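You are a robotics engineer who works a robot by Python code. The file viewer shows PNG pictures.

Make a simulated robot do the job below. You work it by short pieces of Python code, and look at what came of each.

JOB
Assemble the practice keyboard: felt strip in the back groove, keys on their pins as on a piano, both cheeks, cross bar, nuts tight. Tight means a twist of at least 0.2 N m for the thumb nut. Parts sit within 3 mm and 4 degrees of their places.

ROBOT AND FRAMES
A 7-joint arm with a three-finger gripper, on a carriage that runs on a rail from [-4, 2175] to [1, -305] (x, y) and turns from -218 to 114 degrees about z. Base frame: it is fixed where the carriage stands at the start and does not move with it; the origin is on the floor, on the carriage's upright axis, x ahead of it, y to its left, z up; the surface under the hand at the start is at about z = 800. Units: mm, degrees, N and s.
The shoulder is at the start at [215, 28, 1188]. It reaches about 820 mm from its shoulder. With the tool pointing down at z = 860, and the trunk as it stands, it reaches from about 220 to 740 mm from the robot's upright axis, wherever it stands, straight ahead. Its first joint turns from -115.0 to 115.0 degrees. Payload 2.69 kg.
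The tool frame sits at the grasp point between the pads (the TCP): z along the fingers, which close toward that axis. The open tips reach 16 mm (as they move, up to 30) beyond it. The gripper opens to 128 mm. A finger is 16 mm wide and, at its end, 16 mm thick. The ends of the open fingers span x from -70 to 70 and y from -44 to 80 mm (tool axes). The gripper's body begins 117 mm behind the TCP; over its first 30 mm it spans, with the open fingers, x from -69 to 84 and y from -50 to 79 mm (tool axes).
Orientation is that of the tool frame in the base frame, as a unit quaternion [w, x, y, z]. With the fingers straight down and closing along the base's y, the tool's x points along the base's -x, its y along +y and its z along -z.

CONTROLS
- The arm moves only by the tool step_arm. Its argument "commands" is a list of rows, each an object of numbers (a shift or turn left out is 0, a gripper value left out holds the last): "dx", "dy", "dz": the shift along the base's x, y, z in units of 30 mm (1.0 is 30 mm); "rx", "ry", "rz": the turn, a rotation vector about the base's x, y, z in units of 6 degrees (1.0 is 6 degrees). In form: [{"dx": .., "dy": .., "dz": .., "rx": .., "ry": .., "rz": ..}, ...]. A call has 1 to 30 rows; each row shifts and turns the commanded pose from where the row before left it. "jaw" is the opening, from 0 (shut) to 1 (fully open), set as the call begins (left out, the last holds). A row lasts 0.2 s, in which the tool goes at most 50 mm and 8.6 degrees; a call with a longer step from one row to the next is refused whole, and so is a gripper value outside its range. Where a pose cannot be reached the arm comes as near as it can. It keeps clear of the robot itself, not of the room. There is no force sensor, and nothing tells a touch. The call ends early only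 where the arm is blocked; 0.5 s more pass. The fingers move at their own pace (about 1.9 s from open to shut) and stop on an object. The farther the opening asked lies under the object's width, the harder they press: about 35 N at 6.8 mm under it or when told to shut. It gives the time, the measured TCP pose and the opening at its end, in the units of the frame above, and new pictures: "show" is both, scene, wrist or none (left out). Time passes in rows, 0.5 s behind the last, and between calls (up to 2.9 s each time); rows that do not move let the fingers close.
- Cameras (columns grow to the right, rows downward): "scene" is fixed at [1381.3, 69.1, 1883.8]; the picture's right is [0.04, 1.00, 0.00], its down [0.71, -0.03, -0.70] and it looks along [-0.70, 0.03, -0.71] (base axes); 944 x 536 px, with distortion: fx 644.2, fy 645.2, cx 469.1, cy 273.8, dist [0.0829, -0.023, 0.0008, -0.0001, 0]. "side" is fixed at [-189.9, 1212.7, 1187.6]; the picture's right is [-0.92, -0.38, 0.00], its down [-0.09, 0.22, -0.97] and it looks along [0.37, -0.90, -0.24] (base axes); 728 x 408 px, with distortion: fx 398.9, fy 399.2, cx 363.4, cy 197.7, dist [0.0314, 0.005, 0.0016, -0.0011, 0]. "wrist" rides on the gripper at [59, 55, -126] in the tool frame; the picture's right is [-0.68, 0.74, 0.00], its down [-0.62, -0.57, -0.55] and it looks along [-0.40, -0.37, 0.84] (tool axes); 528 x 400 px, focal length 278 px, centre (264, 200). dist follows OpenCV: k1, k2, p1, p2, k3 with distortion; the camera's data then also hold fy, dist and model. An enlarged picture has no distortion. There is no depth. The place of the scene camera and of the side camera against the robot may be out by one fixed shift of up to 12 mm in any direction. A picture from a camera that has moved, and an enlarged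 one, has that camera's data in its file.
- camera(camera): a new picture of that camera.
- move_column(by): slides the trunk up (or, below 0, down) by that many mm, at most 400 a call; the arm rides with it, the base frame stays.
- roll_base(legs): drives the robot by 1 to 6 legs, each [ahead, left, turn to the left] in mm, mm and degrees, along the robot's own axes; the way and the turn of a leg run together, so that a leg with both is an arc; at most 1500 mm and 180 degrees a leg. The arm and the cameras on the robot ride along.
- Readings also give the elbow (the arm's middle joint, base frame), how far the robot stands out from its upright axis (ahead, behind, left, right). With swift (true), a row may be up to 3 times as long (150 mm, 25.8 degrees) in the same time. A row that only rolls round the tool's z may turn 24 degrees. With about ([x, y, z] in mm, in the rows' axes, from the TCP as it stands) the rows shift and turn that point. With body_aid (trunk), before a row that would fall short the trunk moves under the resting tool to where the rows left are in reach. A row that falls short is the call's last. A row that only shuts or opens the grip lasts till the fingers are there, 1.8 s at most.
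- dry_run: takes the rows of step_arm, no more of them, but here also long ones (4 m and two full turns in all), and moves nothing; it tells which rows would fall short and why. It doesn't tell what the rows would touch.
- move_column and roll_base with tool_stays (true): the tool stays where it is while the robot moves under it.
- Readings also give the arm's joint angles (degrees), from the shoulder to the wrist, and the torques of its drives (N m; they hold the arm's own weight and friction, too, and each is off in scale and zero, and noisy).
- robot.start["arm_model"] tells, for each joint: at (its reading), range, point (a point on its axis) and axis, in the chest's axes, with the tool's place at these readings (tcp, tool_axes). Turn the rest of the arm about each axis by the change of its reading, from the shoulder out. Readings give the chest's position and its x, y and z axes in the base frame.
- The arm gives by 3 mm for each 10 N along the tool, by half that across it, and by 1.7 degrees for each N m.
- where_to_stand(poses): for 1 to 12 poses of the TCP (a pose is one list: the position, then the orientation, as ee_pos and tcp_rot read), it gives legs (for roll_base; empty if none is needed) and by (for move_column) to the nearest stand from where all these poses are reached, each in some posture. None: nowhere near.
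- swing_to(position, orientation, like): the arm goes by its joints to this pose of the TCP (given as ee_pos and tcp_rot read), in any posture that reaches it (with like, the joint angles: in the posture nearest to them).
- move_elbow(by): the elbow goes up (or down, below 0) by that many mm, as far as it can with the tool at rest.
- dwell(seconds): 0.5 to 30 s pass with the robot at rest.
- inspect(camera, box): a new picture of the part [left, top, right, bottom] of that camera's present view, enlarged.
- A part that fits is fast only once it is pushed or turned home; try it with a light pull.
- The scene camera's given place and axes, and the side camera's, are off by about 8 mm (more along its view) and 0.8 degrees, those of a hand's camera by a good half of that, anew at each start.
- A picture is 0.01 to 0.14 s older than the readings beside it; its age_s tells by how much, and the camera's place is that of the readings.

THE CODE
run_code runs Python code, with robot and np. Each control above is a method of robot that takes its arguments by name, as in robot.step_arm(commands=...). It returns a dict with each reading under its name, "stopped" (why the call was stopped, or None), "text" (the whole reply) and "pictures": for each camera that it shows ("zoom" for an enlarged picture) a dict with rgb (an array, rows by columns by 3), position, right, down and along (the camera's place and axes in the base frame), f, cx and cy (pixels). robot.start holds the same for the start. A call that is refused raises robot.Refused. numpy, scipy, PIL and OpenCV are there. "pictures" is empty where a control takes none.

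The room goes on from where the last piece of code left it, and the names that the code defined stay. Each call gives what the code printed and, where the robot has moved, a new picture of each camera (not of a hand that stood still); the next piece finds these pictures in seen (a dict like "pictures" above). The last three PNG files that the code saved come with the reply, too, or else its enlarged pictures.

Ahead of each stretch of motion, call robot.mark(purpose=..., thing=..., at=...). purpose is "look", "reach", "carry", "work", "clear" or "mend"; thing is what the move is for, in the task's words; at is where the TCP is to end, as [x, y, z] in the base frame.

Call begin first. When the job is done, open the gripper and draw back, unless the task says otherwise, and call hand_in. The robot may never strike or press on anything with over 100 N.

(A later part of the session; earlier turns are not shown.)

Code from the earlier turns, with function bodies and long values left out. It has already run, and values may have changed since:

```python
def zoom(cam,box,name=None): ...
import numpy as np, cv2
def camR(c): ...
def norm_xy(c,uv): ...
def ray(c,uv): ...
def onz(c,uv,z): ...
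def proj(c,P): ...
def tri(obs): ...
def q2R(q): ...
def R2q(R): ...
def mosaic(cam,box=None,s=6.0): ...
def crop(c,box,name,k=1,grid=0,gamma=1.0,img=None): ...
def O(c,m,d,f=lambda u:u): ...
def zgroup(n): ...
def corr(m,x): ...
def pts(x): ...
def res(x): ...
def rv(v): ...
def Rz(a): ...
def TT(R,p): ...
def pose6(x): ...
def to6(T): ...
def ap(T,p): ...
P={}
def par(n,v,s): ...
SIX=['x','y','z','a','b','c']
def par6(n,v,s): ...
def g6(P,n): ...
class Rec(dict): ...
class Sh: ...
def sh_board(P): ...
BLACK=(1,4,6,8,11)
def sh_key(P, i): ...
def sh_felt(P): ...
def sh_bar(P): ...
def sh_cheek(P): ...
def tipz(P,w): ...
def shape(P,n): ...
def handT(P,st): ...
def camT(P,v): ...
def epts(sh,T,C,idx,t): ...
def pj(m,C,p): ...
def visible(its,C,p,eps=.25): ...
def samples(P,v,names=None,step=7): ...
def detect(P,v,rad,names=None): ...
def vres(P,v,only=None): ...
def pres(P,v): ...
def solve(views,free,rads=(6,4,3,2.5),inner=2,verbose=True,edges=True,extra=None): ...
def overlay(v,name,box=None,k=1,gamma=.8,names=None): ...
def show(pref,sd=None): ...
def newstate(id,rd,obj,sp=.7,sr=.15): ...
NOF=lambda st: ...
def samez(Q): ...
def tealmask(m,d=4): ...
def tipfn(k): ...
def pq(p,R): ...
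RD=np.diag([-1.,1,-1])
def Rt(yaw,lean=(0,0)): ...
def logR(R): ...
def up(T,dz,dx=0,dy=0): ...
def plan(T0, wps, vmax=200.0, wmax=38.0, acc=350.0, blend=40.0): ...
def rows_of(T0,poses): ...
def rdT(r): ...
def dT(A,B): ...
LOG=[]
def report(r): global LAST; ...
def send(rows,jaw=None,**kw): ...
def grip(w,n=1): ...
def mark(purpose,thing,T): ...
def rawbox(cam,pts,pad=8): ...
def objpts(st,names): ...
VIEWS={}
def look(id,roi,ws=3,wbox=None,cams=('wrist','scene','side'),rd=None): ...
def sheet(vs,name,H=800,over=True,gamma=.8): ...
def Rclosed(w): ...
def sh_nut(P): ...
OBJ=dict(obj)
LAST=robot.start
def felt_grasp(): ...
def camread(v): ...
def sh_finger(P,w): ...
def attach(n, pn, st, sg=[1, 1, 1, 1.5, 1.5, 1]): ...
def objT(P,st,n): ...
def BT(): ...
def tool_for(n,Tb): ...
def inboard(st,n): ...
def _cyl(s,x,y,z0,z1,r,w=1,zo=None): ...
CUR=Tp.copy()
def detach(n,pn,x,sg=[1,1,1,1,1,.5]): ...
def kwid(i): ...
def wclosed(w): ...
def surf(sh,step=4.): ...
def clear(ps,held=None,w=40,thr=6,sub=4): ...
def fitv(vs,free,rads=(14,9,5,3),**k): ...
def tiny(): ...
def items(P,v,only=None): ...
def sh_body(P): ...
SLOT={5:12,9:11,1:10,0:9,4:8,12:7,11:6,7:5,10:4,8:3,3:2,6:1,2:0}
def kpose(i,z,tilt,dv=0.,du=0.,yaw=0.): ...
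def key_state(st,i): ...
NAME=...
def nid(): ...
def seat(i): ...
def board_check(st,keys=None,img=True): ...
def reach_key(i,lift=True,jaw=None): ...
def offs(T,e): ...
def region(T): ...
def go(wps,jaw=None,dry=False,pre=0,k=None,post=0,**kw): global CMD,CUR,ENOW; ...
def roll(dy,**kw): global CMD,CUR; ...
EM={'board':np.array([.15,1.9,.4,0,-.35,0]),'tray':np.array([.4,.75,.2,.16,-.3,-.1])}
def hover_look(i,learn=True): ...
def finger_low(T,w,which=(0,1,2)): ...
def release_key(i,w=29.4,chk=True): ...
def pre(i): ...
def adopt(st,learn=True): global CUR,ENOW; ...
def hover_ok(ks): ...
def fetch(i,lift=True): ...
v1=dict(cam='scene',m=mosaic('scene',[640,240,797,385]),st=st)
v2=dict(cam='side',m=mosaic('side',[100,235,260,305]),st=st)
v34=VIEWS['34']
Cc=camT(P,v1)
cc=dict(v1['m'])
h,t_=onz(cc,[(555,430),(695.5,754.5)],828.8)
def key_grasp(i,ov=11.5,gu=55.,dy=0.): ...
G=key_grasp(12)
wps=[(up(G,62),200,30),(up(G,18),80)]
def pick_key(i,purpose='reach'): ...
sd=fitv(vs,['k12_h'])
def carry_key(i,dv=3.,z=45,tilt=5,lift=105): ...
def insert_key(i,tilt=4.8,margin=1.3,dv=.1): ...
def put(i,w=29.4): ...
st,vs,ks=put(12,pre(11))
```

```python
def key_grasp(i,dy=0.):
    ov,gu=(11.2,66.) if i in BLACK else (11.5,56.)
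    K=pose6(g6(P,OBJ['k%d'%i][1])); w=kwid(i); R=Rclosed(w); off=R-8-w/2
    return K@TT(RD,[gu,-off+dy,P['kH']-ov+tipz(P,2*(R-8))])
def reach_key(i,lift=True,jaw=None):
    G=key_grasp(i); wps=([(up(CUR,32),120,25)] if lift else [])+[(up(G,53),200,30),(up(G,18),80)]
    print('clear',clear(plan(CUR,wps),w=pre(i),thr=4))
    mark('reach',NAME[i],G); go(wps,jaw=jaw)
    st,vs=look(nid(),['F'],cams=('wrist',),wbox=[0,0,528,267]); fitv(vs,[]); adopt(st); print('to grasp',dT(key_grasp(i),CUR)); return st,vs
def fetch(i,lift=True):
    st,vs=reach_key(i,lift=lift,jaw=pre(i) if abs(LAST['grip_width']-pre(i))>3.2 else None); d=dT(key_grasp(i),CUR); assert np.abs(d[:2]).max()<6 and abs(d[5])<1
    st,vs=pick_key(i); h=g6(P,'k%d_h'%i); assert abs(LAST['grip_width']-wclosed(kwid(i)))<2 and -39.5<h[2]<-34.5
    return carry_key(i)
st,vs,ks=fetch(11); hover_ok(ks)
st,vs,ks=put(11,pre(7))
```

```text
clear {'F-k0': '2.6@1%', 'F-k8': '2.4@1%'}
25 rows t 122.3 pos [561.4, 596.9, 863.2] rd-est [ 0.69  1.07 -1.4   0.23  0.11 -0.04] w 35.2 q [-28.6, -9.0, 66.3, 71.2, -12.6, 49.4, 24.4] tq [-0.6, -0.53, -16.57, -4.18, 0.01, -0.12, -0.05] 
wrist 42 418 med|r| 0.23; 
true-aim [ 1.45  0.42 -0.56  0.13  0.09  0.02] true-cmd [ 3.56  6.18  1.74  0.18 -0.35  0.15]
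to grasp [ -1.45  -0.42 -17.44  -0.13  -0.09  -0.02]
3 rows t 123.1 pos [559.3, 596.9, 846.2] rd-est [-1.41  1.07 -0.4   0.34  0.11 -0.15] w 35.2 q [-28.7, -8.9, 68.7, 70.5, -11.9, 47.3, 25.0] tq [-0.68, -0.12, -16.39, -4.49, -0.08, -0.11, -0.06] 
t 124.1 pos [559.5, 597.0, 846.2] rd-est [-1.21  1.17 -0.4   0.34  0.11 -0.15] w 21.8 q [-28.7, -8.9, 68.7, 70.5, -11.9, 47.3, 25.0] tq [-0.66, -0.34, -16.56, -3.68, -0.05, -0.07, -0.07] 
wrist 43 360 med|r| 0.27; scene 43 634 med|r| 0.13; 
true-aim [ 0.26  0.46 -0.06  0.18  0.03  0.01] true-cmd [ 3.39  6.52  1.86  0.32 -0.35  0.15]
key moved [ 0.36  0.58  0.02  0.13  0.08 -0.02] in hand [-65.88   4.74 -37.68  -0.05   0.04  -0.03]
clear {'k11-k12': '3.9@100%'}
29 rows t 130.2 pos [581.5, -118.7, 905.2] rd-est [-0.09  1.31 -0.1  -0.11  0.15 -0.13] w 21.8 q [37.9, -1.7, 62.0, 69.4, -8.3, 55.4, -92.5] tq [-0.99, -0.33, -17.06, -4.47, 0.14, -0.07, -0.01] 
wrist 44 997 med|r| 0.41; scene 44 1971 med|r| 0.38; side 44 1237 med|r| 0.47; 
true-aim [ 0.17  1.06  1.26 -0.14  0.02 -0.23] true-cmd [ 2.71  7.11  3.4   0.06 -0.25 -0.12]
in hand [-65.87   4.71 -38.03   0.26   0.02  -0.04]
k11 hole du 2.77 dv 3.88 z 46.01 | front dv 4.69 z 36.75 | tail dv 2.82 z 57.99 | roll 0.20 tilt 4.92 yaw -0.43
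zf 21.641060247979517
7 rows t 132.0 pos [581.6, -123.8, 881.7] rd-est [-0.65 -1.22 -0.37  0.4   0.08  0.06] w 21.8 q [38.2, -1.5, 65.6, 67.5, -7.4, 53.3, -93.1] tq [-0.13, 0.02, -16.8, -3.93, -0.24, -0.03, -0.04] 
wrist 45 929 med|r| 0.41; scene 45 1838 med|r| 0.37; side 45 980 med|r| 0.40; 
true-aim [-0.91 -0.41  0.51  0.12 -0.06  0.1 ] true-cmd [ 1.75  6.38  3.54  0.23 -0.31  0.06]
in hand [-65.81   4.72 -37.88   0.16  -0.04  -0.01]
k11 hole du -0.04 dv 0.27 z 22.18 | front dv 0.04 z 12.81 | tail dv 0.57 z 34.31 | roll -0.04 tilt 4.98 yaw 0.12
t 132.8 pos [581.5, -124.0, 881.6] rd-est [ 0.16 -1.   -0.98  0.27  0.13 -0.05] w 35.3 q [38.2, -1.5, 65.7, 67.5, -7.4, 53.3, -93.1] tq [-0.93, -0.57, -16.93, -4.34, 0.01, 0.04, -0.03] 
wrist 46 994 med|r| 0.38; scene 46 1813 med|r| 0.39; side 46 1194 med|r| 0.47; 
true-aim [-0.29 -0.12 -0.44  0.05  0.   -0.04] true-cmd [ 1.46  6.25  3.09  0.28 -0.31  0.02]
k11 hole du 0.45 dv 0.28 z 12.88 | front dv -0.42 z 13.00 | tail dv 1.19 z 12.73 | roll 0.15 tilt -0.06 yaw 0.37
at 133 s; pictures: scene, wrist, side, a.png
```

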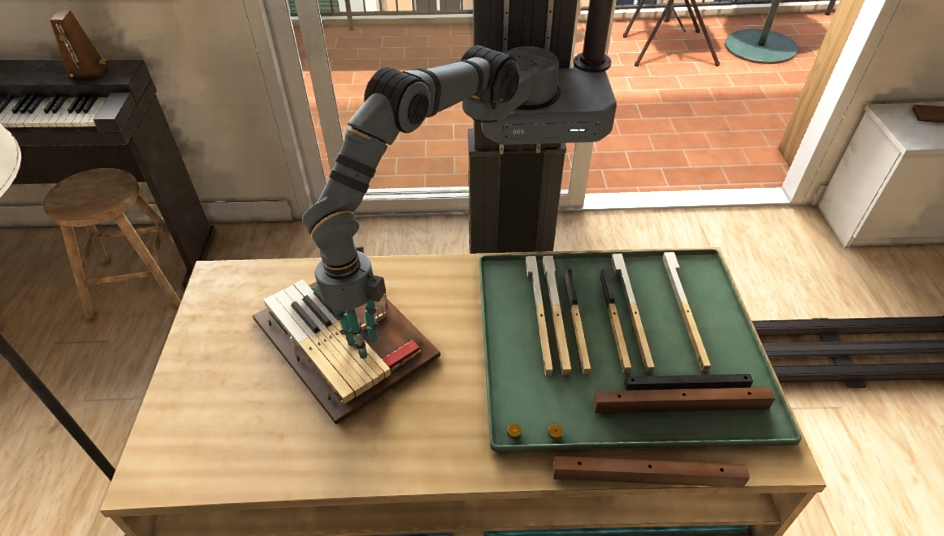

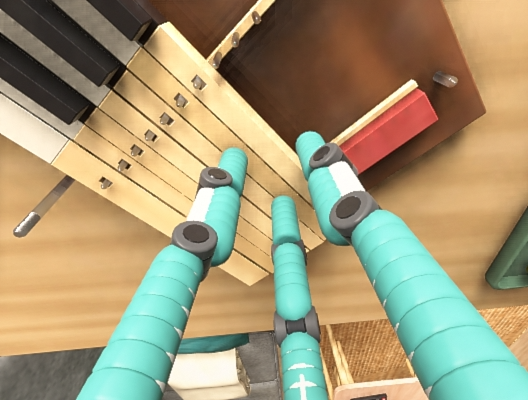

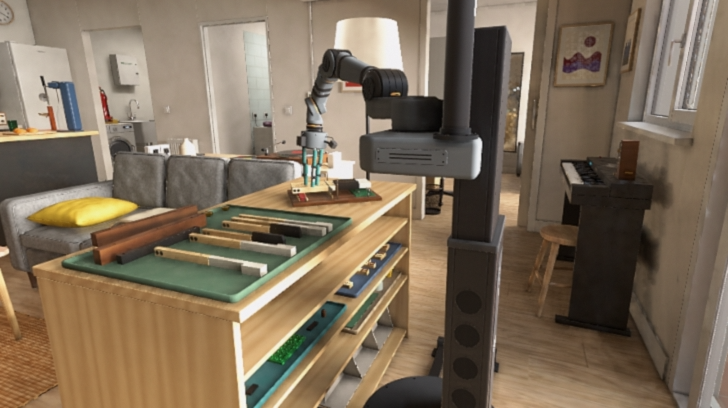

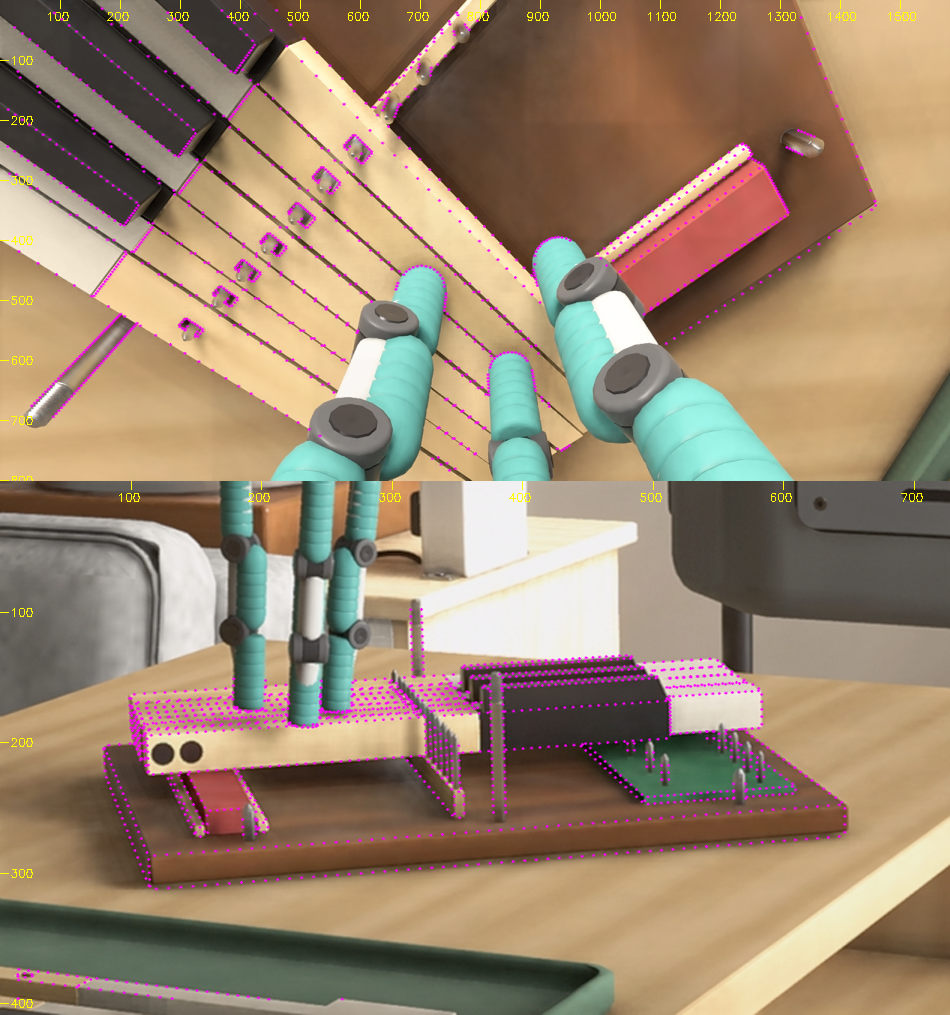

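```python
def insert_key(i,tilt=4.8,margin=1.3,dv=.15):
    n='k%d'%i; w=LAST['grip_width']; d1,d2=(1.0,.8) if i in BLACK else (-.3,.3)
    nb=[j for j in SLOT if SLOT[j]==SLOT[i]+1][0]; tl=ap(pose6(g6(P,'k%d_b'%nb)),[140,0,0])[1]-P['pv%d'%SLOT[nb]]
    yw=float(np.clip(np.degrees((tl-.4-dv)/140),0,.2))
    zf=19+33+margin-finger_low(tool_for(n,kpose(i,19,tilt)),w); print('zf',zf,'yaw',yw)
    wps=[(tool_for(n,kpose(i,42,5,dv=dv,du=d1,yaw=-.05)),20,1.5),(tool_for(n,kpose(i,35,4.9,dv=dv,du=(d1+d2)/2,yaw=-.03)),18,3),(tool_for(n,kpose(i,zf,tilt,dv=dv,du=d2,yaw=yw)),22)]
    mark('carry',NAME[i],wps[-1][0]); go(wps)
    return hover_look(i,learn=False)
st,vs,ks=fetch(7); hover_ok(ks)
st,vs,ks=put(7,pre(10))
```

```text
clear {'F-k8': '1.9@1%', 'F-k12': '1.9@1%'}
20 rows t 137.2 pos [551.5, 440.1, 865.8] rd-est [ 0.5  -0.9   1.51 -0.34  0.34  0.25] w 35.3 q [-17.3, -6.9, 54.4, 102.7, -7.0, 26.8, 17.4] tq [-0.23, -0.53, -14.66, -2.29, -0.03, -0.09, -0.16] 
wrist 47 671 med|r| 0.23; 
true-aim [ 1.63 -0.8   1.81 -0.32  0.31  0.28] true-cmd [ 4.31  5.62  4.31 -0.14 -0.08  0.36]
to grasp [ -1.63   0.8  -19.81   0.32  -0.31  -0.28]
4 rows t 138.5 pos [549.6, 442.7, 844.9] rd-est [-1.4   1.7  -1.39  0.11 -0.23  0.02] w 35.3 q [-17.6, -6.9, 57.5, 102.8, -5.7, 22.4, 19.0] tq [-0.34, -0.06, -13.87, -2.25, -0.1, -0.11, -0.04] 
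t 139.4 pos [549.7, 442.5, 844.6] rd-est [-1.3   1.5  -1.69  0.11 -0.23  0.02] w 21.4 q [-17.6, -6.9, 57.6, 102.8, -5.6, 22.4, 18.9] tq [-0.17, -0.16, -14.4, -2.47, -0.07, -0.12, -0.09] 
wrist 48 483 med|r| 0.25; scene 48 981 med|r| 0.14; 
true-aim [-0.83  0.48 -1.19  0.02 -0.18 -0.09] true-cmd [ 2.99  6.34  2.58 -0.03 -0.36  0.18]
key moved [ 0.36  0.49  0.01 -0.09  0.01 -0.07] in hand [-54.94   4.63 -36.02  -0.11   0.19   0.02]
clear {'k7-k11': '2.4@100%', 'k7-k12': '4.1@100%'}
24 rows t 144.7 pos [564.4, -120.4, 901.4] rd-est [ 1.62 -2.84 -1.41 -0.5   0.27 -0.23] w 21.4 q [38.9, -1.8, 59.7, 75.9, -6.6, 50.4, -92.2] tq [-1.03, -0.49, -16.31, -3.6, 0.21, 0.07, -0.01] 
wrist 49 1090 med|r| 0.39; scene 49 2107 med|r| 0.36; side 49 1184 med|r| 0.47; 
true-aim [ 1.5  -1.18 -0.3  -0.62  0.11 -0.26] true-cmd [ 4.04  5.04  2.87 -0.54 -0.1  -0.16]
in hand [-54.21   4.63 -40.69  -0.11  -2.8   -0.1 ]
k7 hole du 0.76 dv 1.05 z 40.48 | front dv 2.46 z 20.17 | tail dv -0.23 z 58.80 | roll -0.42 tilt 7.53 yaw -0.55
Traceback (most recent call last):
  File "code43", line 10, in <module>
    st,vs,ks=fetch(7); hover_ok(ks)
                       ~~~~~~~~^^^^
  File "code37", line 17, in hover_ok
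    def hover_ok(ks): assert 41<ks[2]<48.5 and 0.3<ks[1]<6 and abs(ks[0])<4.5 and abs(ks[7])<1.5 and abs(ks[3]-ks[1])<2, 'hover off'
                             ^^^^^^^^^^^^^^^^^^^^^^^^^^^^^^^^^^^^^^^^^^^^^^^^^^^^^^^^^^^^^^^^^^^^^^^^^^^^^^^^^^^^^^^^^^
AssertionError: hover off
at 145 s; pictures: scene, wrist, side, a.png
```

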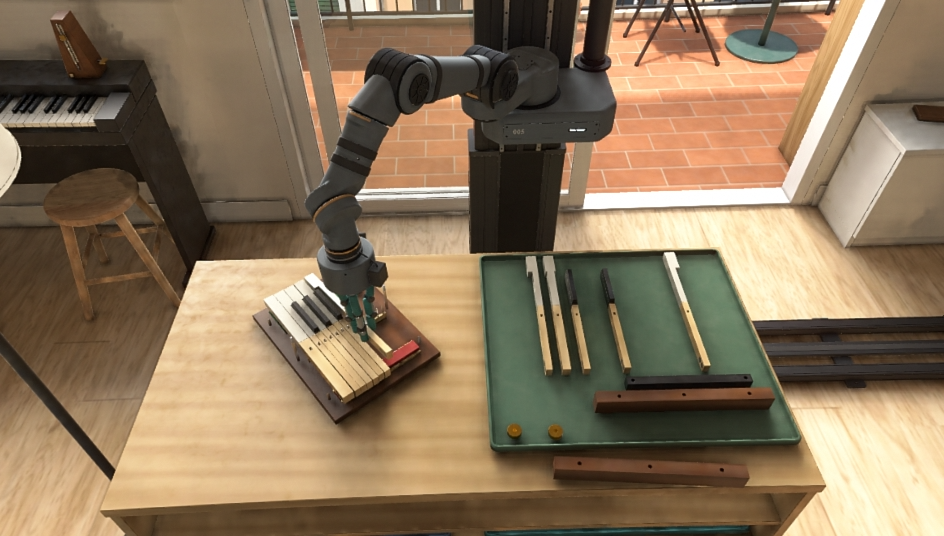

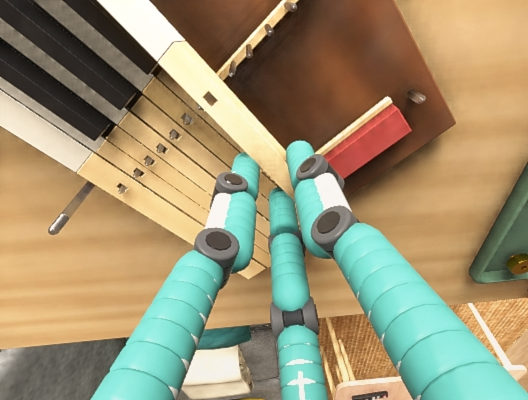

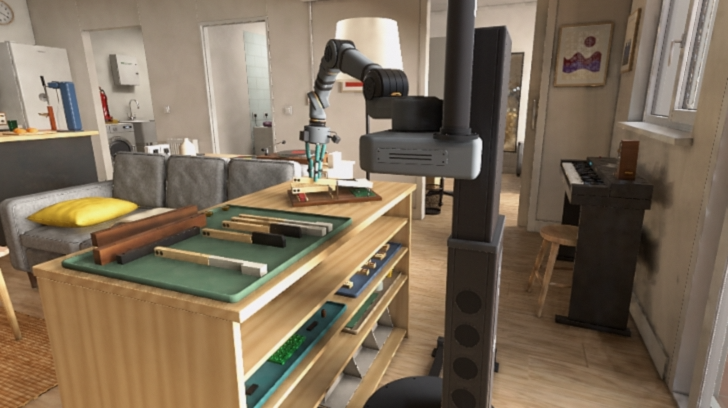

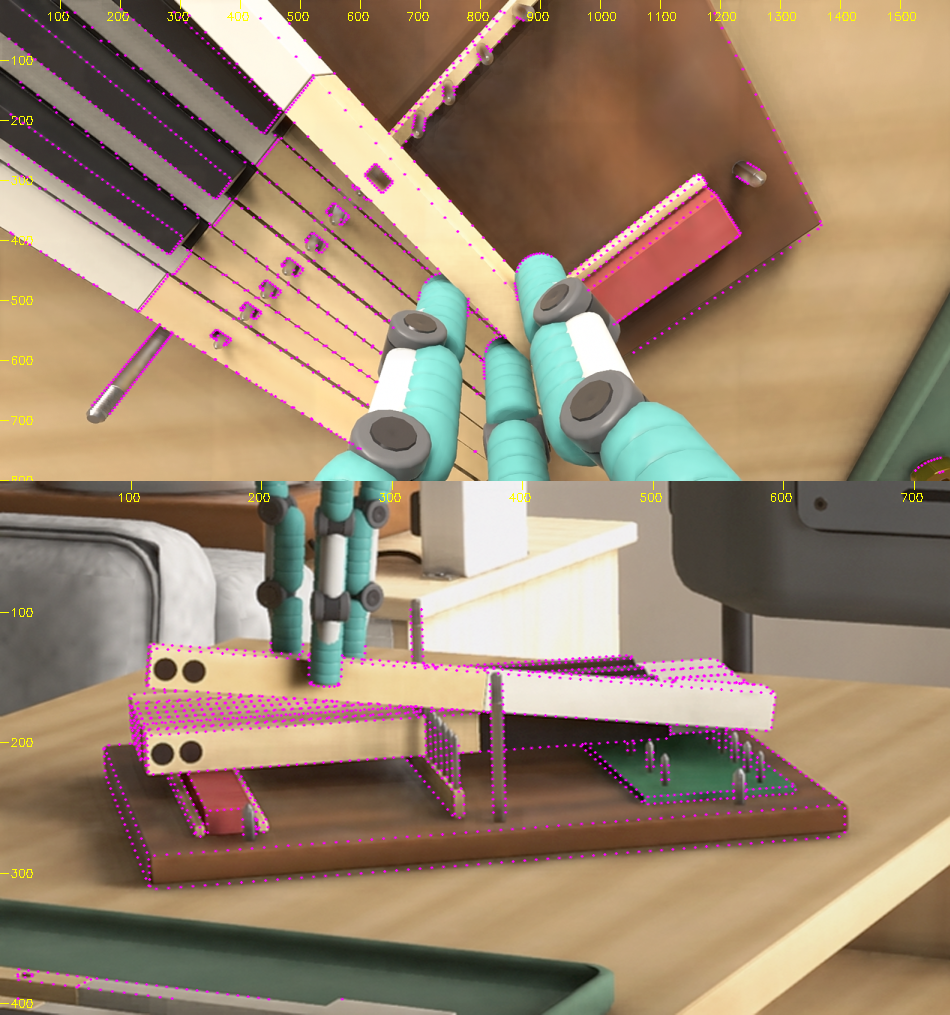

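```python
par6('k7_h',g6(P,'k7_h'),[1,1,1,1.5,1.5,1]); sd=fitv(vs,['k7_h'],rads=(4,3)); key_state(st,7); CUR=handT(P,st)
st,vs,ks=put(7,pre(10))
```

```text
wrist 49 1090 med|r| 0.39; scene 49 2106 med|r| 0.36; side 49 1184 med|r| 0.47; 
k7 hole du 0.76 dv 1.03 z 40.45 | front dv 2.44 z 20.14 | tail dv -0.24 z 58.77 | roll -0.46 tilt 7.53 yaw -0.56
zf 21.47020922776606 yaw 0.2
9 rows t 146.9 pos [565.1, -114.3, 885.1] rd-est [-0.86  3.82  4.05  0.29  0.22  0.1 ] w 21.4 q [37.6, -1.9, 63.3, 72.3, -10.5, 51.7, -89.5] tq [1.04, 0.58, -13.14, -2.64, -0.32, -0.49, -0.14] 
wrist 50 933 med|r| 0.39; scene 50 1946 med|r| 0.43; side 50 819 med|r| 0.57; 
true-aim [0.31 2.69 4.32 0.15 0.02 0.04] true-cmd [ 3.9   8.08  7.29 -0.2  -0.12 -0.04]
in hand [-53.54   3.95 -43.46   0.45  -3.55  -0.14]
k7 hole du 3.04 dv 1.50 z 23.05 | front dv 1.06 z 7.86 | tail dv 1.91 z 36.75 | roll 0.74 tilt 5.63 yaw 0.20
t 147.7 pos [565.0, -115.8, 881.1] rd-est [-1.27 -0.36 -4.28  0.58 -0.01 -0.05] w 35.1 q [37.8, -1.8, 63.8, 72.0, -9.9, 51.7, -90.1] tq [-0.27, -0.17, -15.98, -3.84, -0.01, -0.09, -0.06] 
wrist 51 1032 med|r| 0.52; scene 51 1918 med|r| 0.47; side 51 1196 med|r| 0.62; 
true-aim [-1.11 -1.33 -3.71  0.46 -0.08 -0.06] true-cmd [ 2.79  6.75  3.58  0.26 -0.2  -0.09]
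k7 hole du -0.04 dv -1.24 z 15.22 | front dv -3.62 z 17.73 | tail dv 0.91 z 12.96 | roll -1.04 tilt -0.93 yaw 0.89
Traceback (most recent call last):
  File "code44", line 3, in <module>
    st,vs,ks=put(7,pre(10))
             ~~~^^^^^^^^^^^
  File "code41", line 20, in put
    assert abs(ks[2]-13)<.8 and abs(ks[4]-13)<1 and abs(ks[6]-13)<1, 'not seated'
           ^^^^^^^^^^^^^^^^^^^^^^^^^^^^^^^^^^^^^^^^^^^^^^^^^^^^^^^^
AssertionError: not seated
at 148 s; pictures: scene, wrist, side, a.png
```

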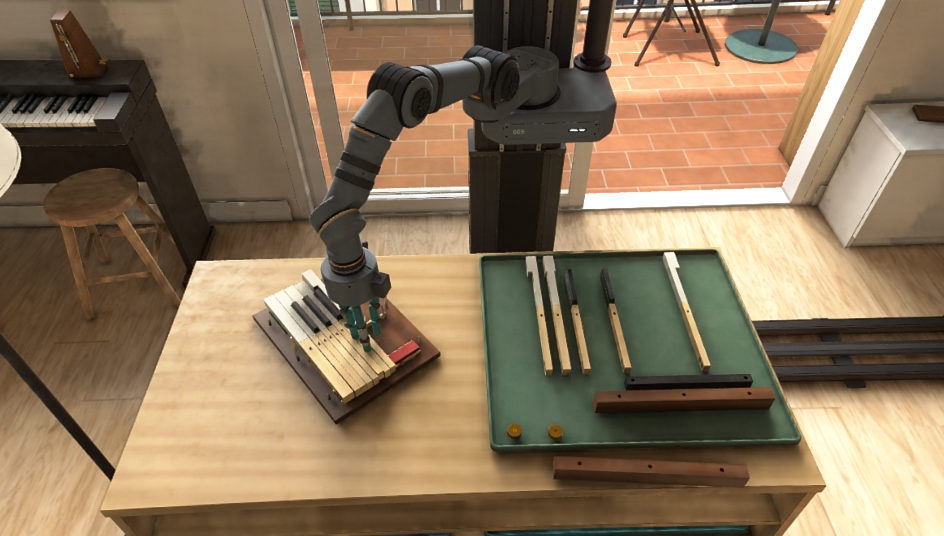

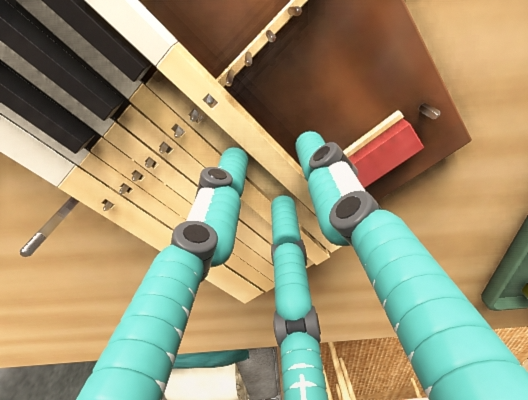

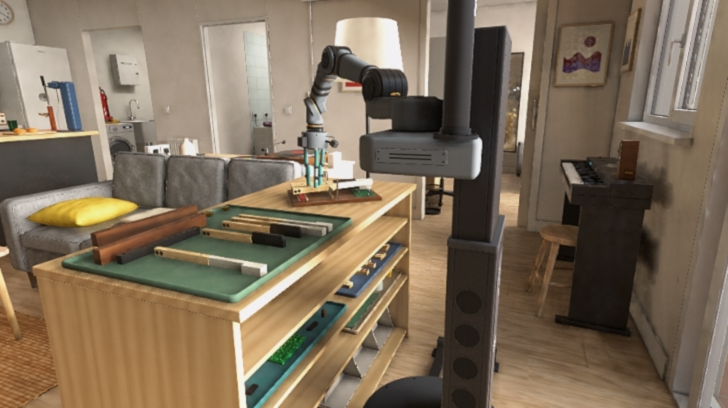

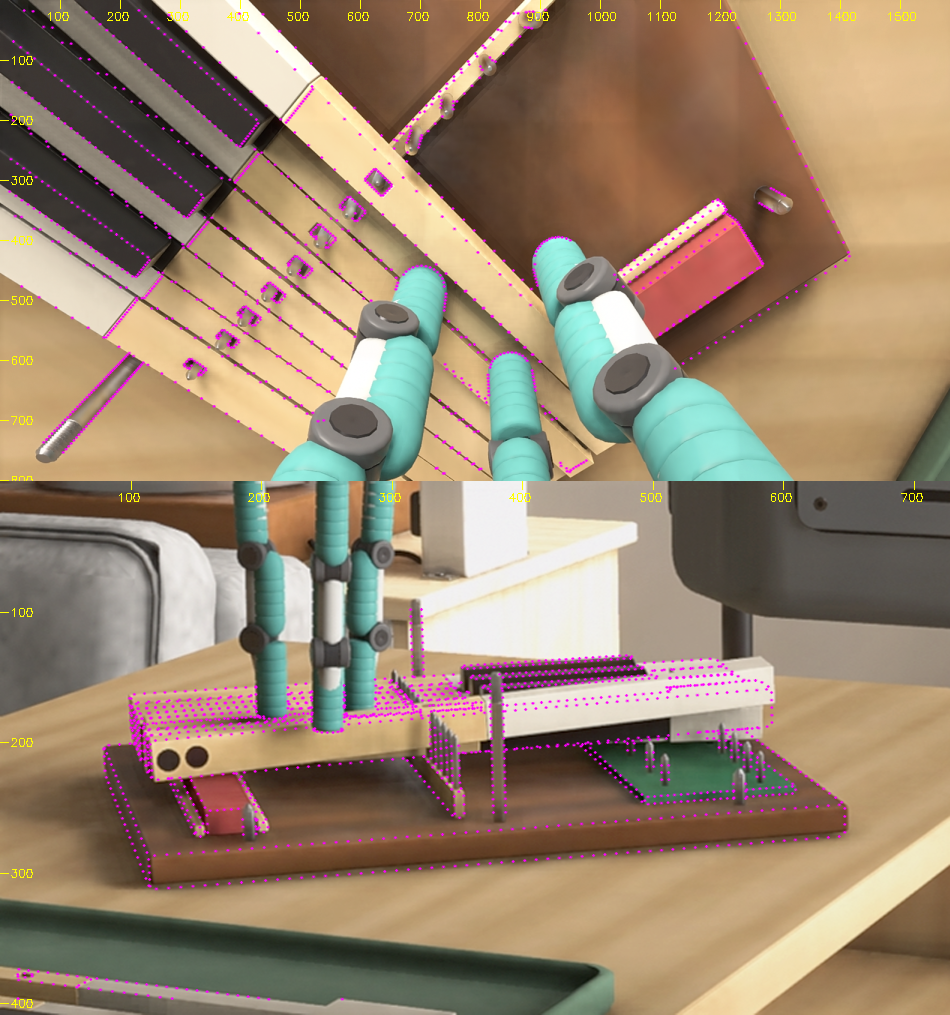

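```python
crop(vs[2]['m'],[80,100,680,320],'a.png',k=2.6,grid=50); crop(vs[1]['m'],[50,50,750,600],'b.png',k=2,grid=50)
v50=VIEWS['50']; crop(v50[2]['m'],[80,100,680,320],'c.png',k=2.6,grid=50)
```

```text
at 148 s; pictures: a.png, b.png, c.png
```

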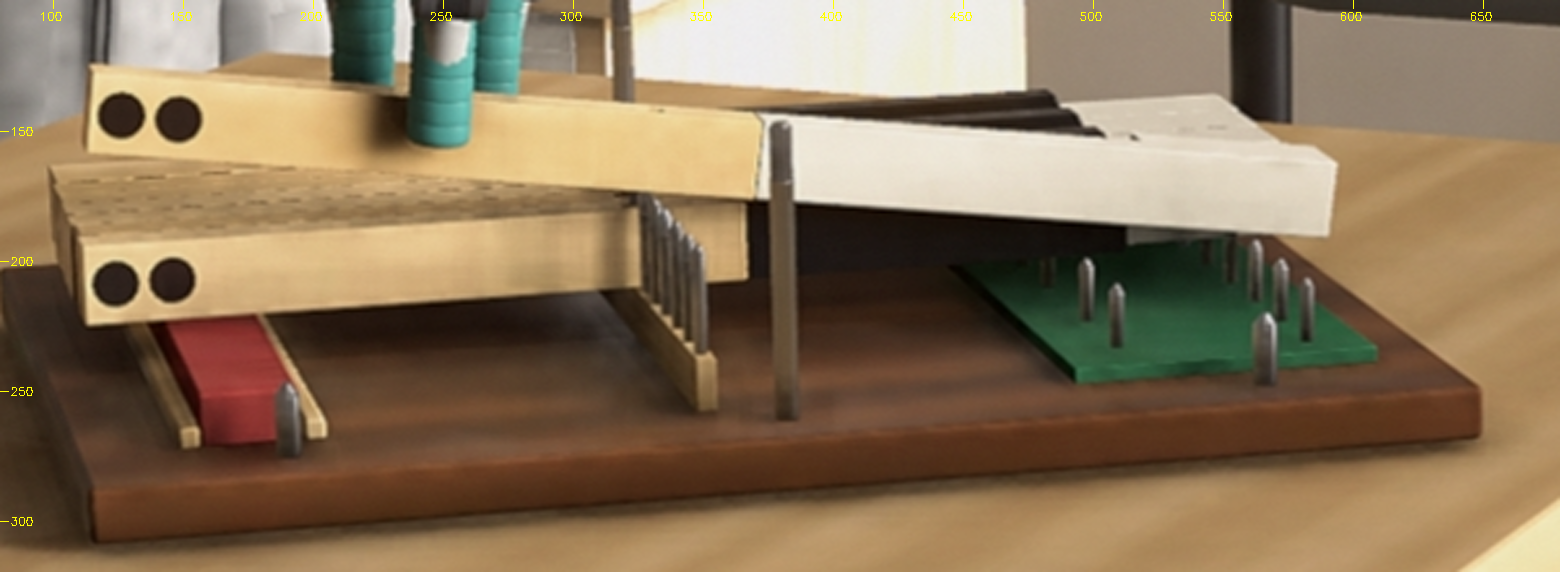

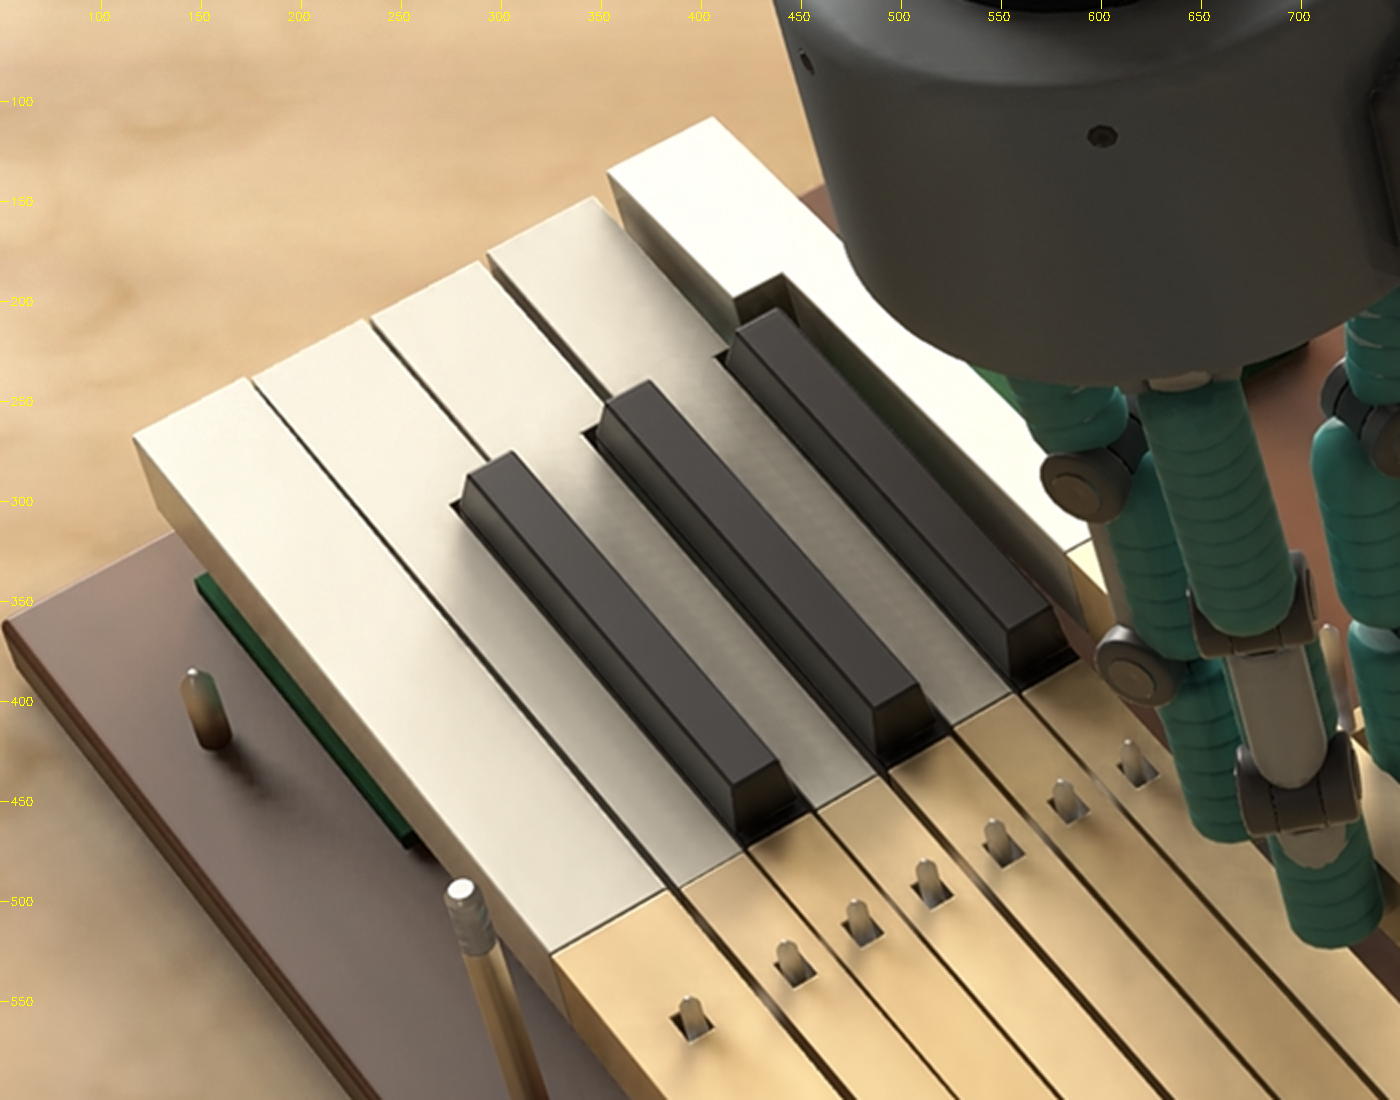

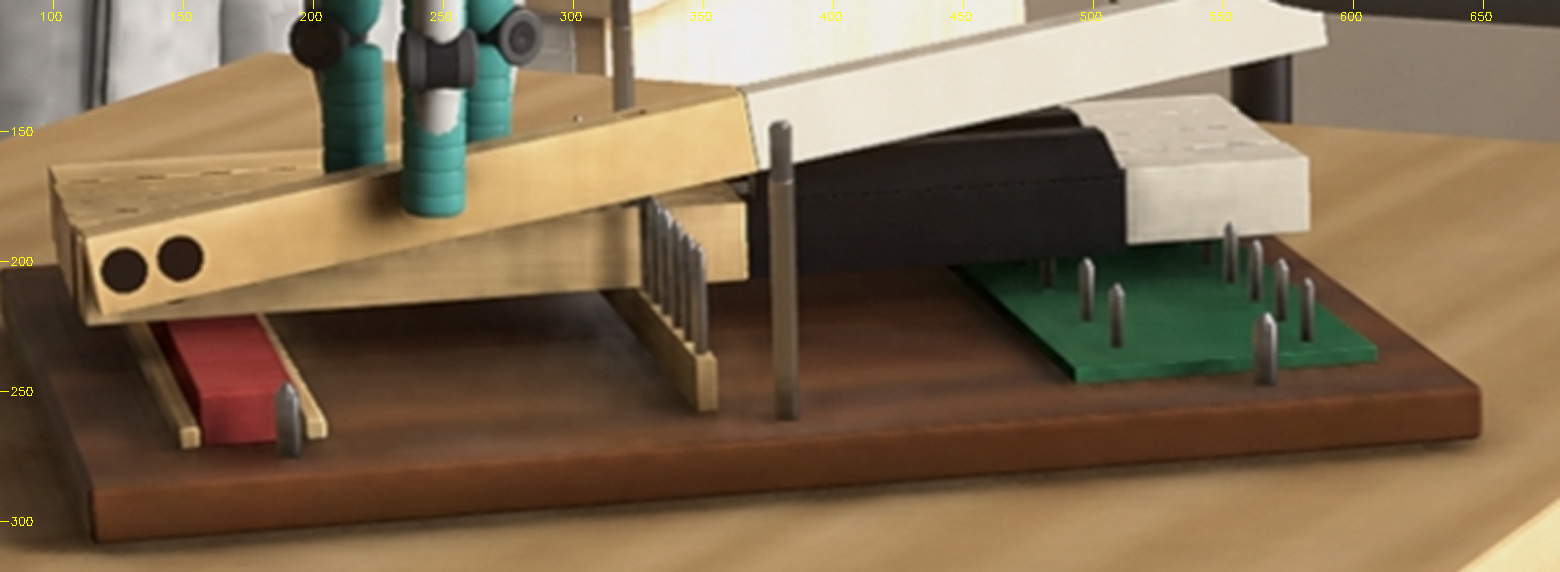

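```python
vs=VIEWS['51']; st=vs[0]['st']
crop(vs[2]['m'],[80,100,680,320],'a.png',k=2.6,grid=50); crop(vs[1]['m'],[150,50,1000,750],'b.png',k=1.6,grid=50); crop(vs[0]['m'],[300,0,1100,800],'c.png',k=1.4,grid=50)
```

```text
at 148 s; pictures: a.png, b.png, c.png
```

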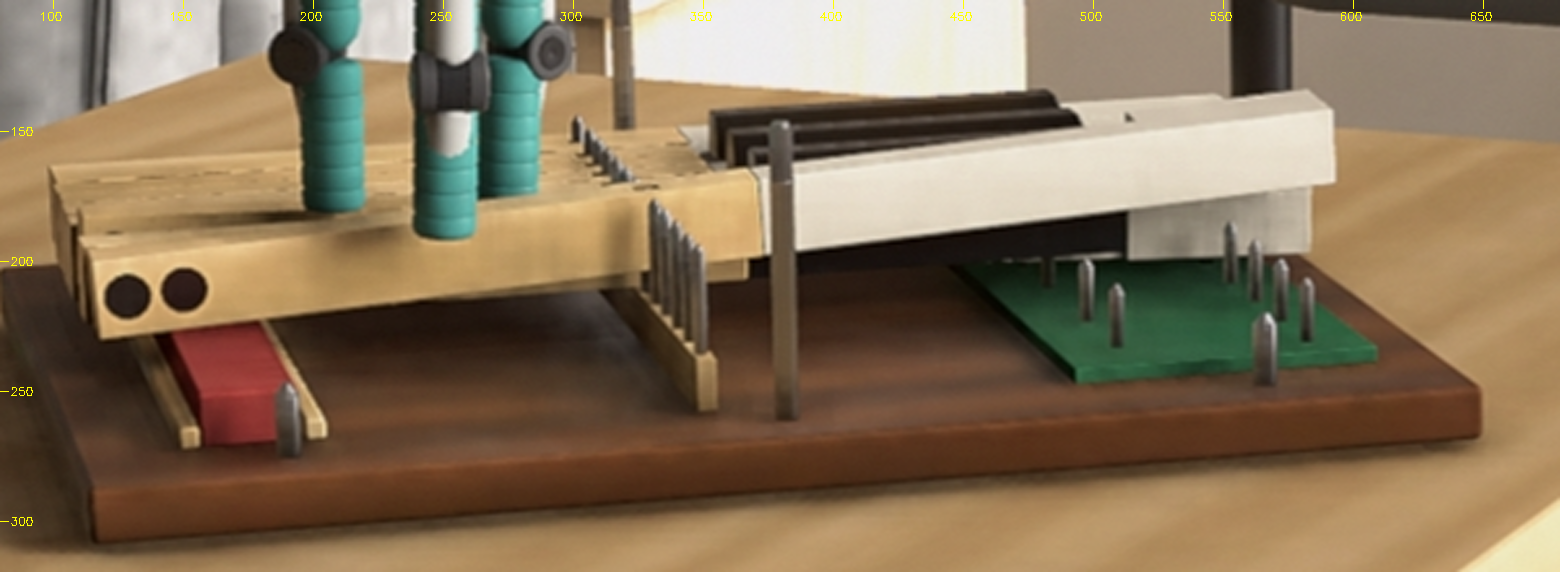

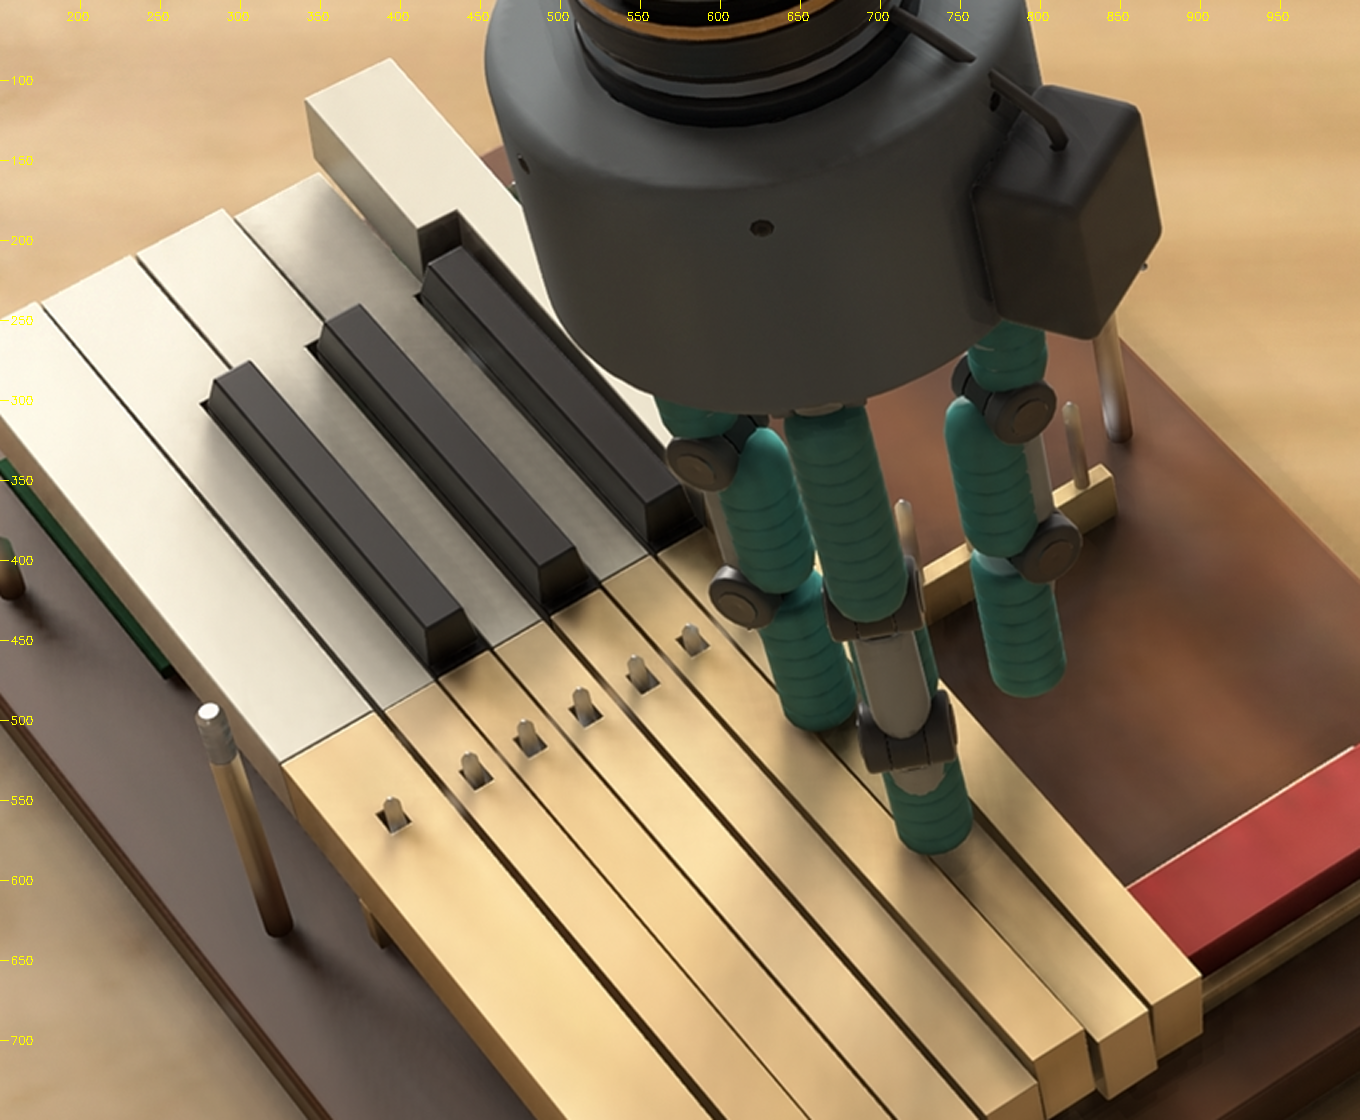

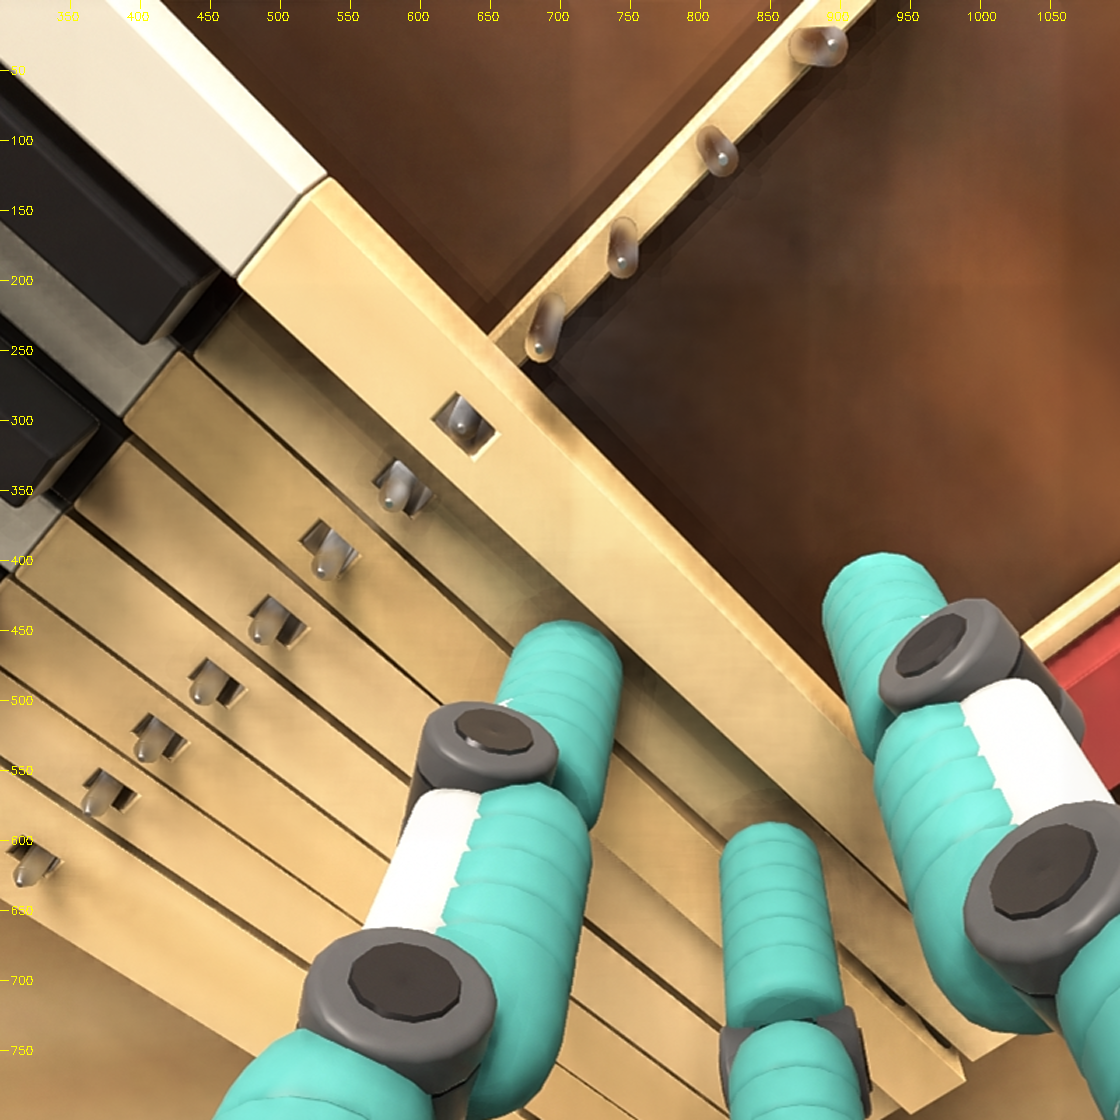

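```python
def refit(st,vs,keys,init=None,sg=[1.5,1,2,2,2,1],rads=(10,6,4,3)):
    for i in keys:
        x=g6(P,'k%d_b'%i) if not init or i not in init else init[i]
        par6('k%d_b'%i,x,sg)
    sd=fitv(vs,['k%d_b'%i for i in keys],rads=rads)
    for i in keys: key_state(st,i)
refit(st,vs,[7,12,11],init={7:to6(kpose(7,20,-3.2,dv=-.3,yaw=.6)),12:to6(kpose(12,13,1.4))})
print(dT(handT(P,st),CUR))
overlay(vs[2],'a.png',[80,100,680,320],k=2.6); overlay(vs[1],'b.png',[150,50,1000,750],k=1.5)
```

```text
wrist 51 1046 med|r| 0.42; scene 51 1993 med|r| 0.35; side 51 1176 med|r| 0.40; 
k7 hole du -1.20 dv -0.33 z 20.39 | front dv -0.79 z 29.47 | tail dv 0.08 z 12.20 | roll -3.08 tilt -3.36 yaw 0.26
k12 hole du -0.29 dv 0.38 z 12.88 | front dv 0.45 z 7.91 | tail dv 0.31 z 17.35 | roll 0.03 tilt 1.84 yaw -0.03
k11 hole du 0.44 dv 0.14 z 12.97 | front dv -0.46 z 13.31 | tail dv 0.92 z 12.54 | roll -0.43 tilt -0.18 yaw 0.32
[ 0.03  0.01 -0.   -0.01  0.03 -0.01]
at 148 s; pictures: a.png, b.png
```

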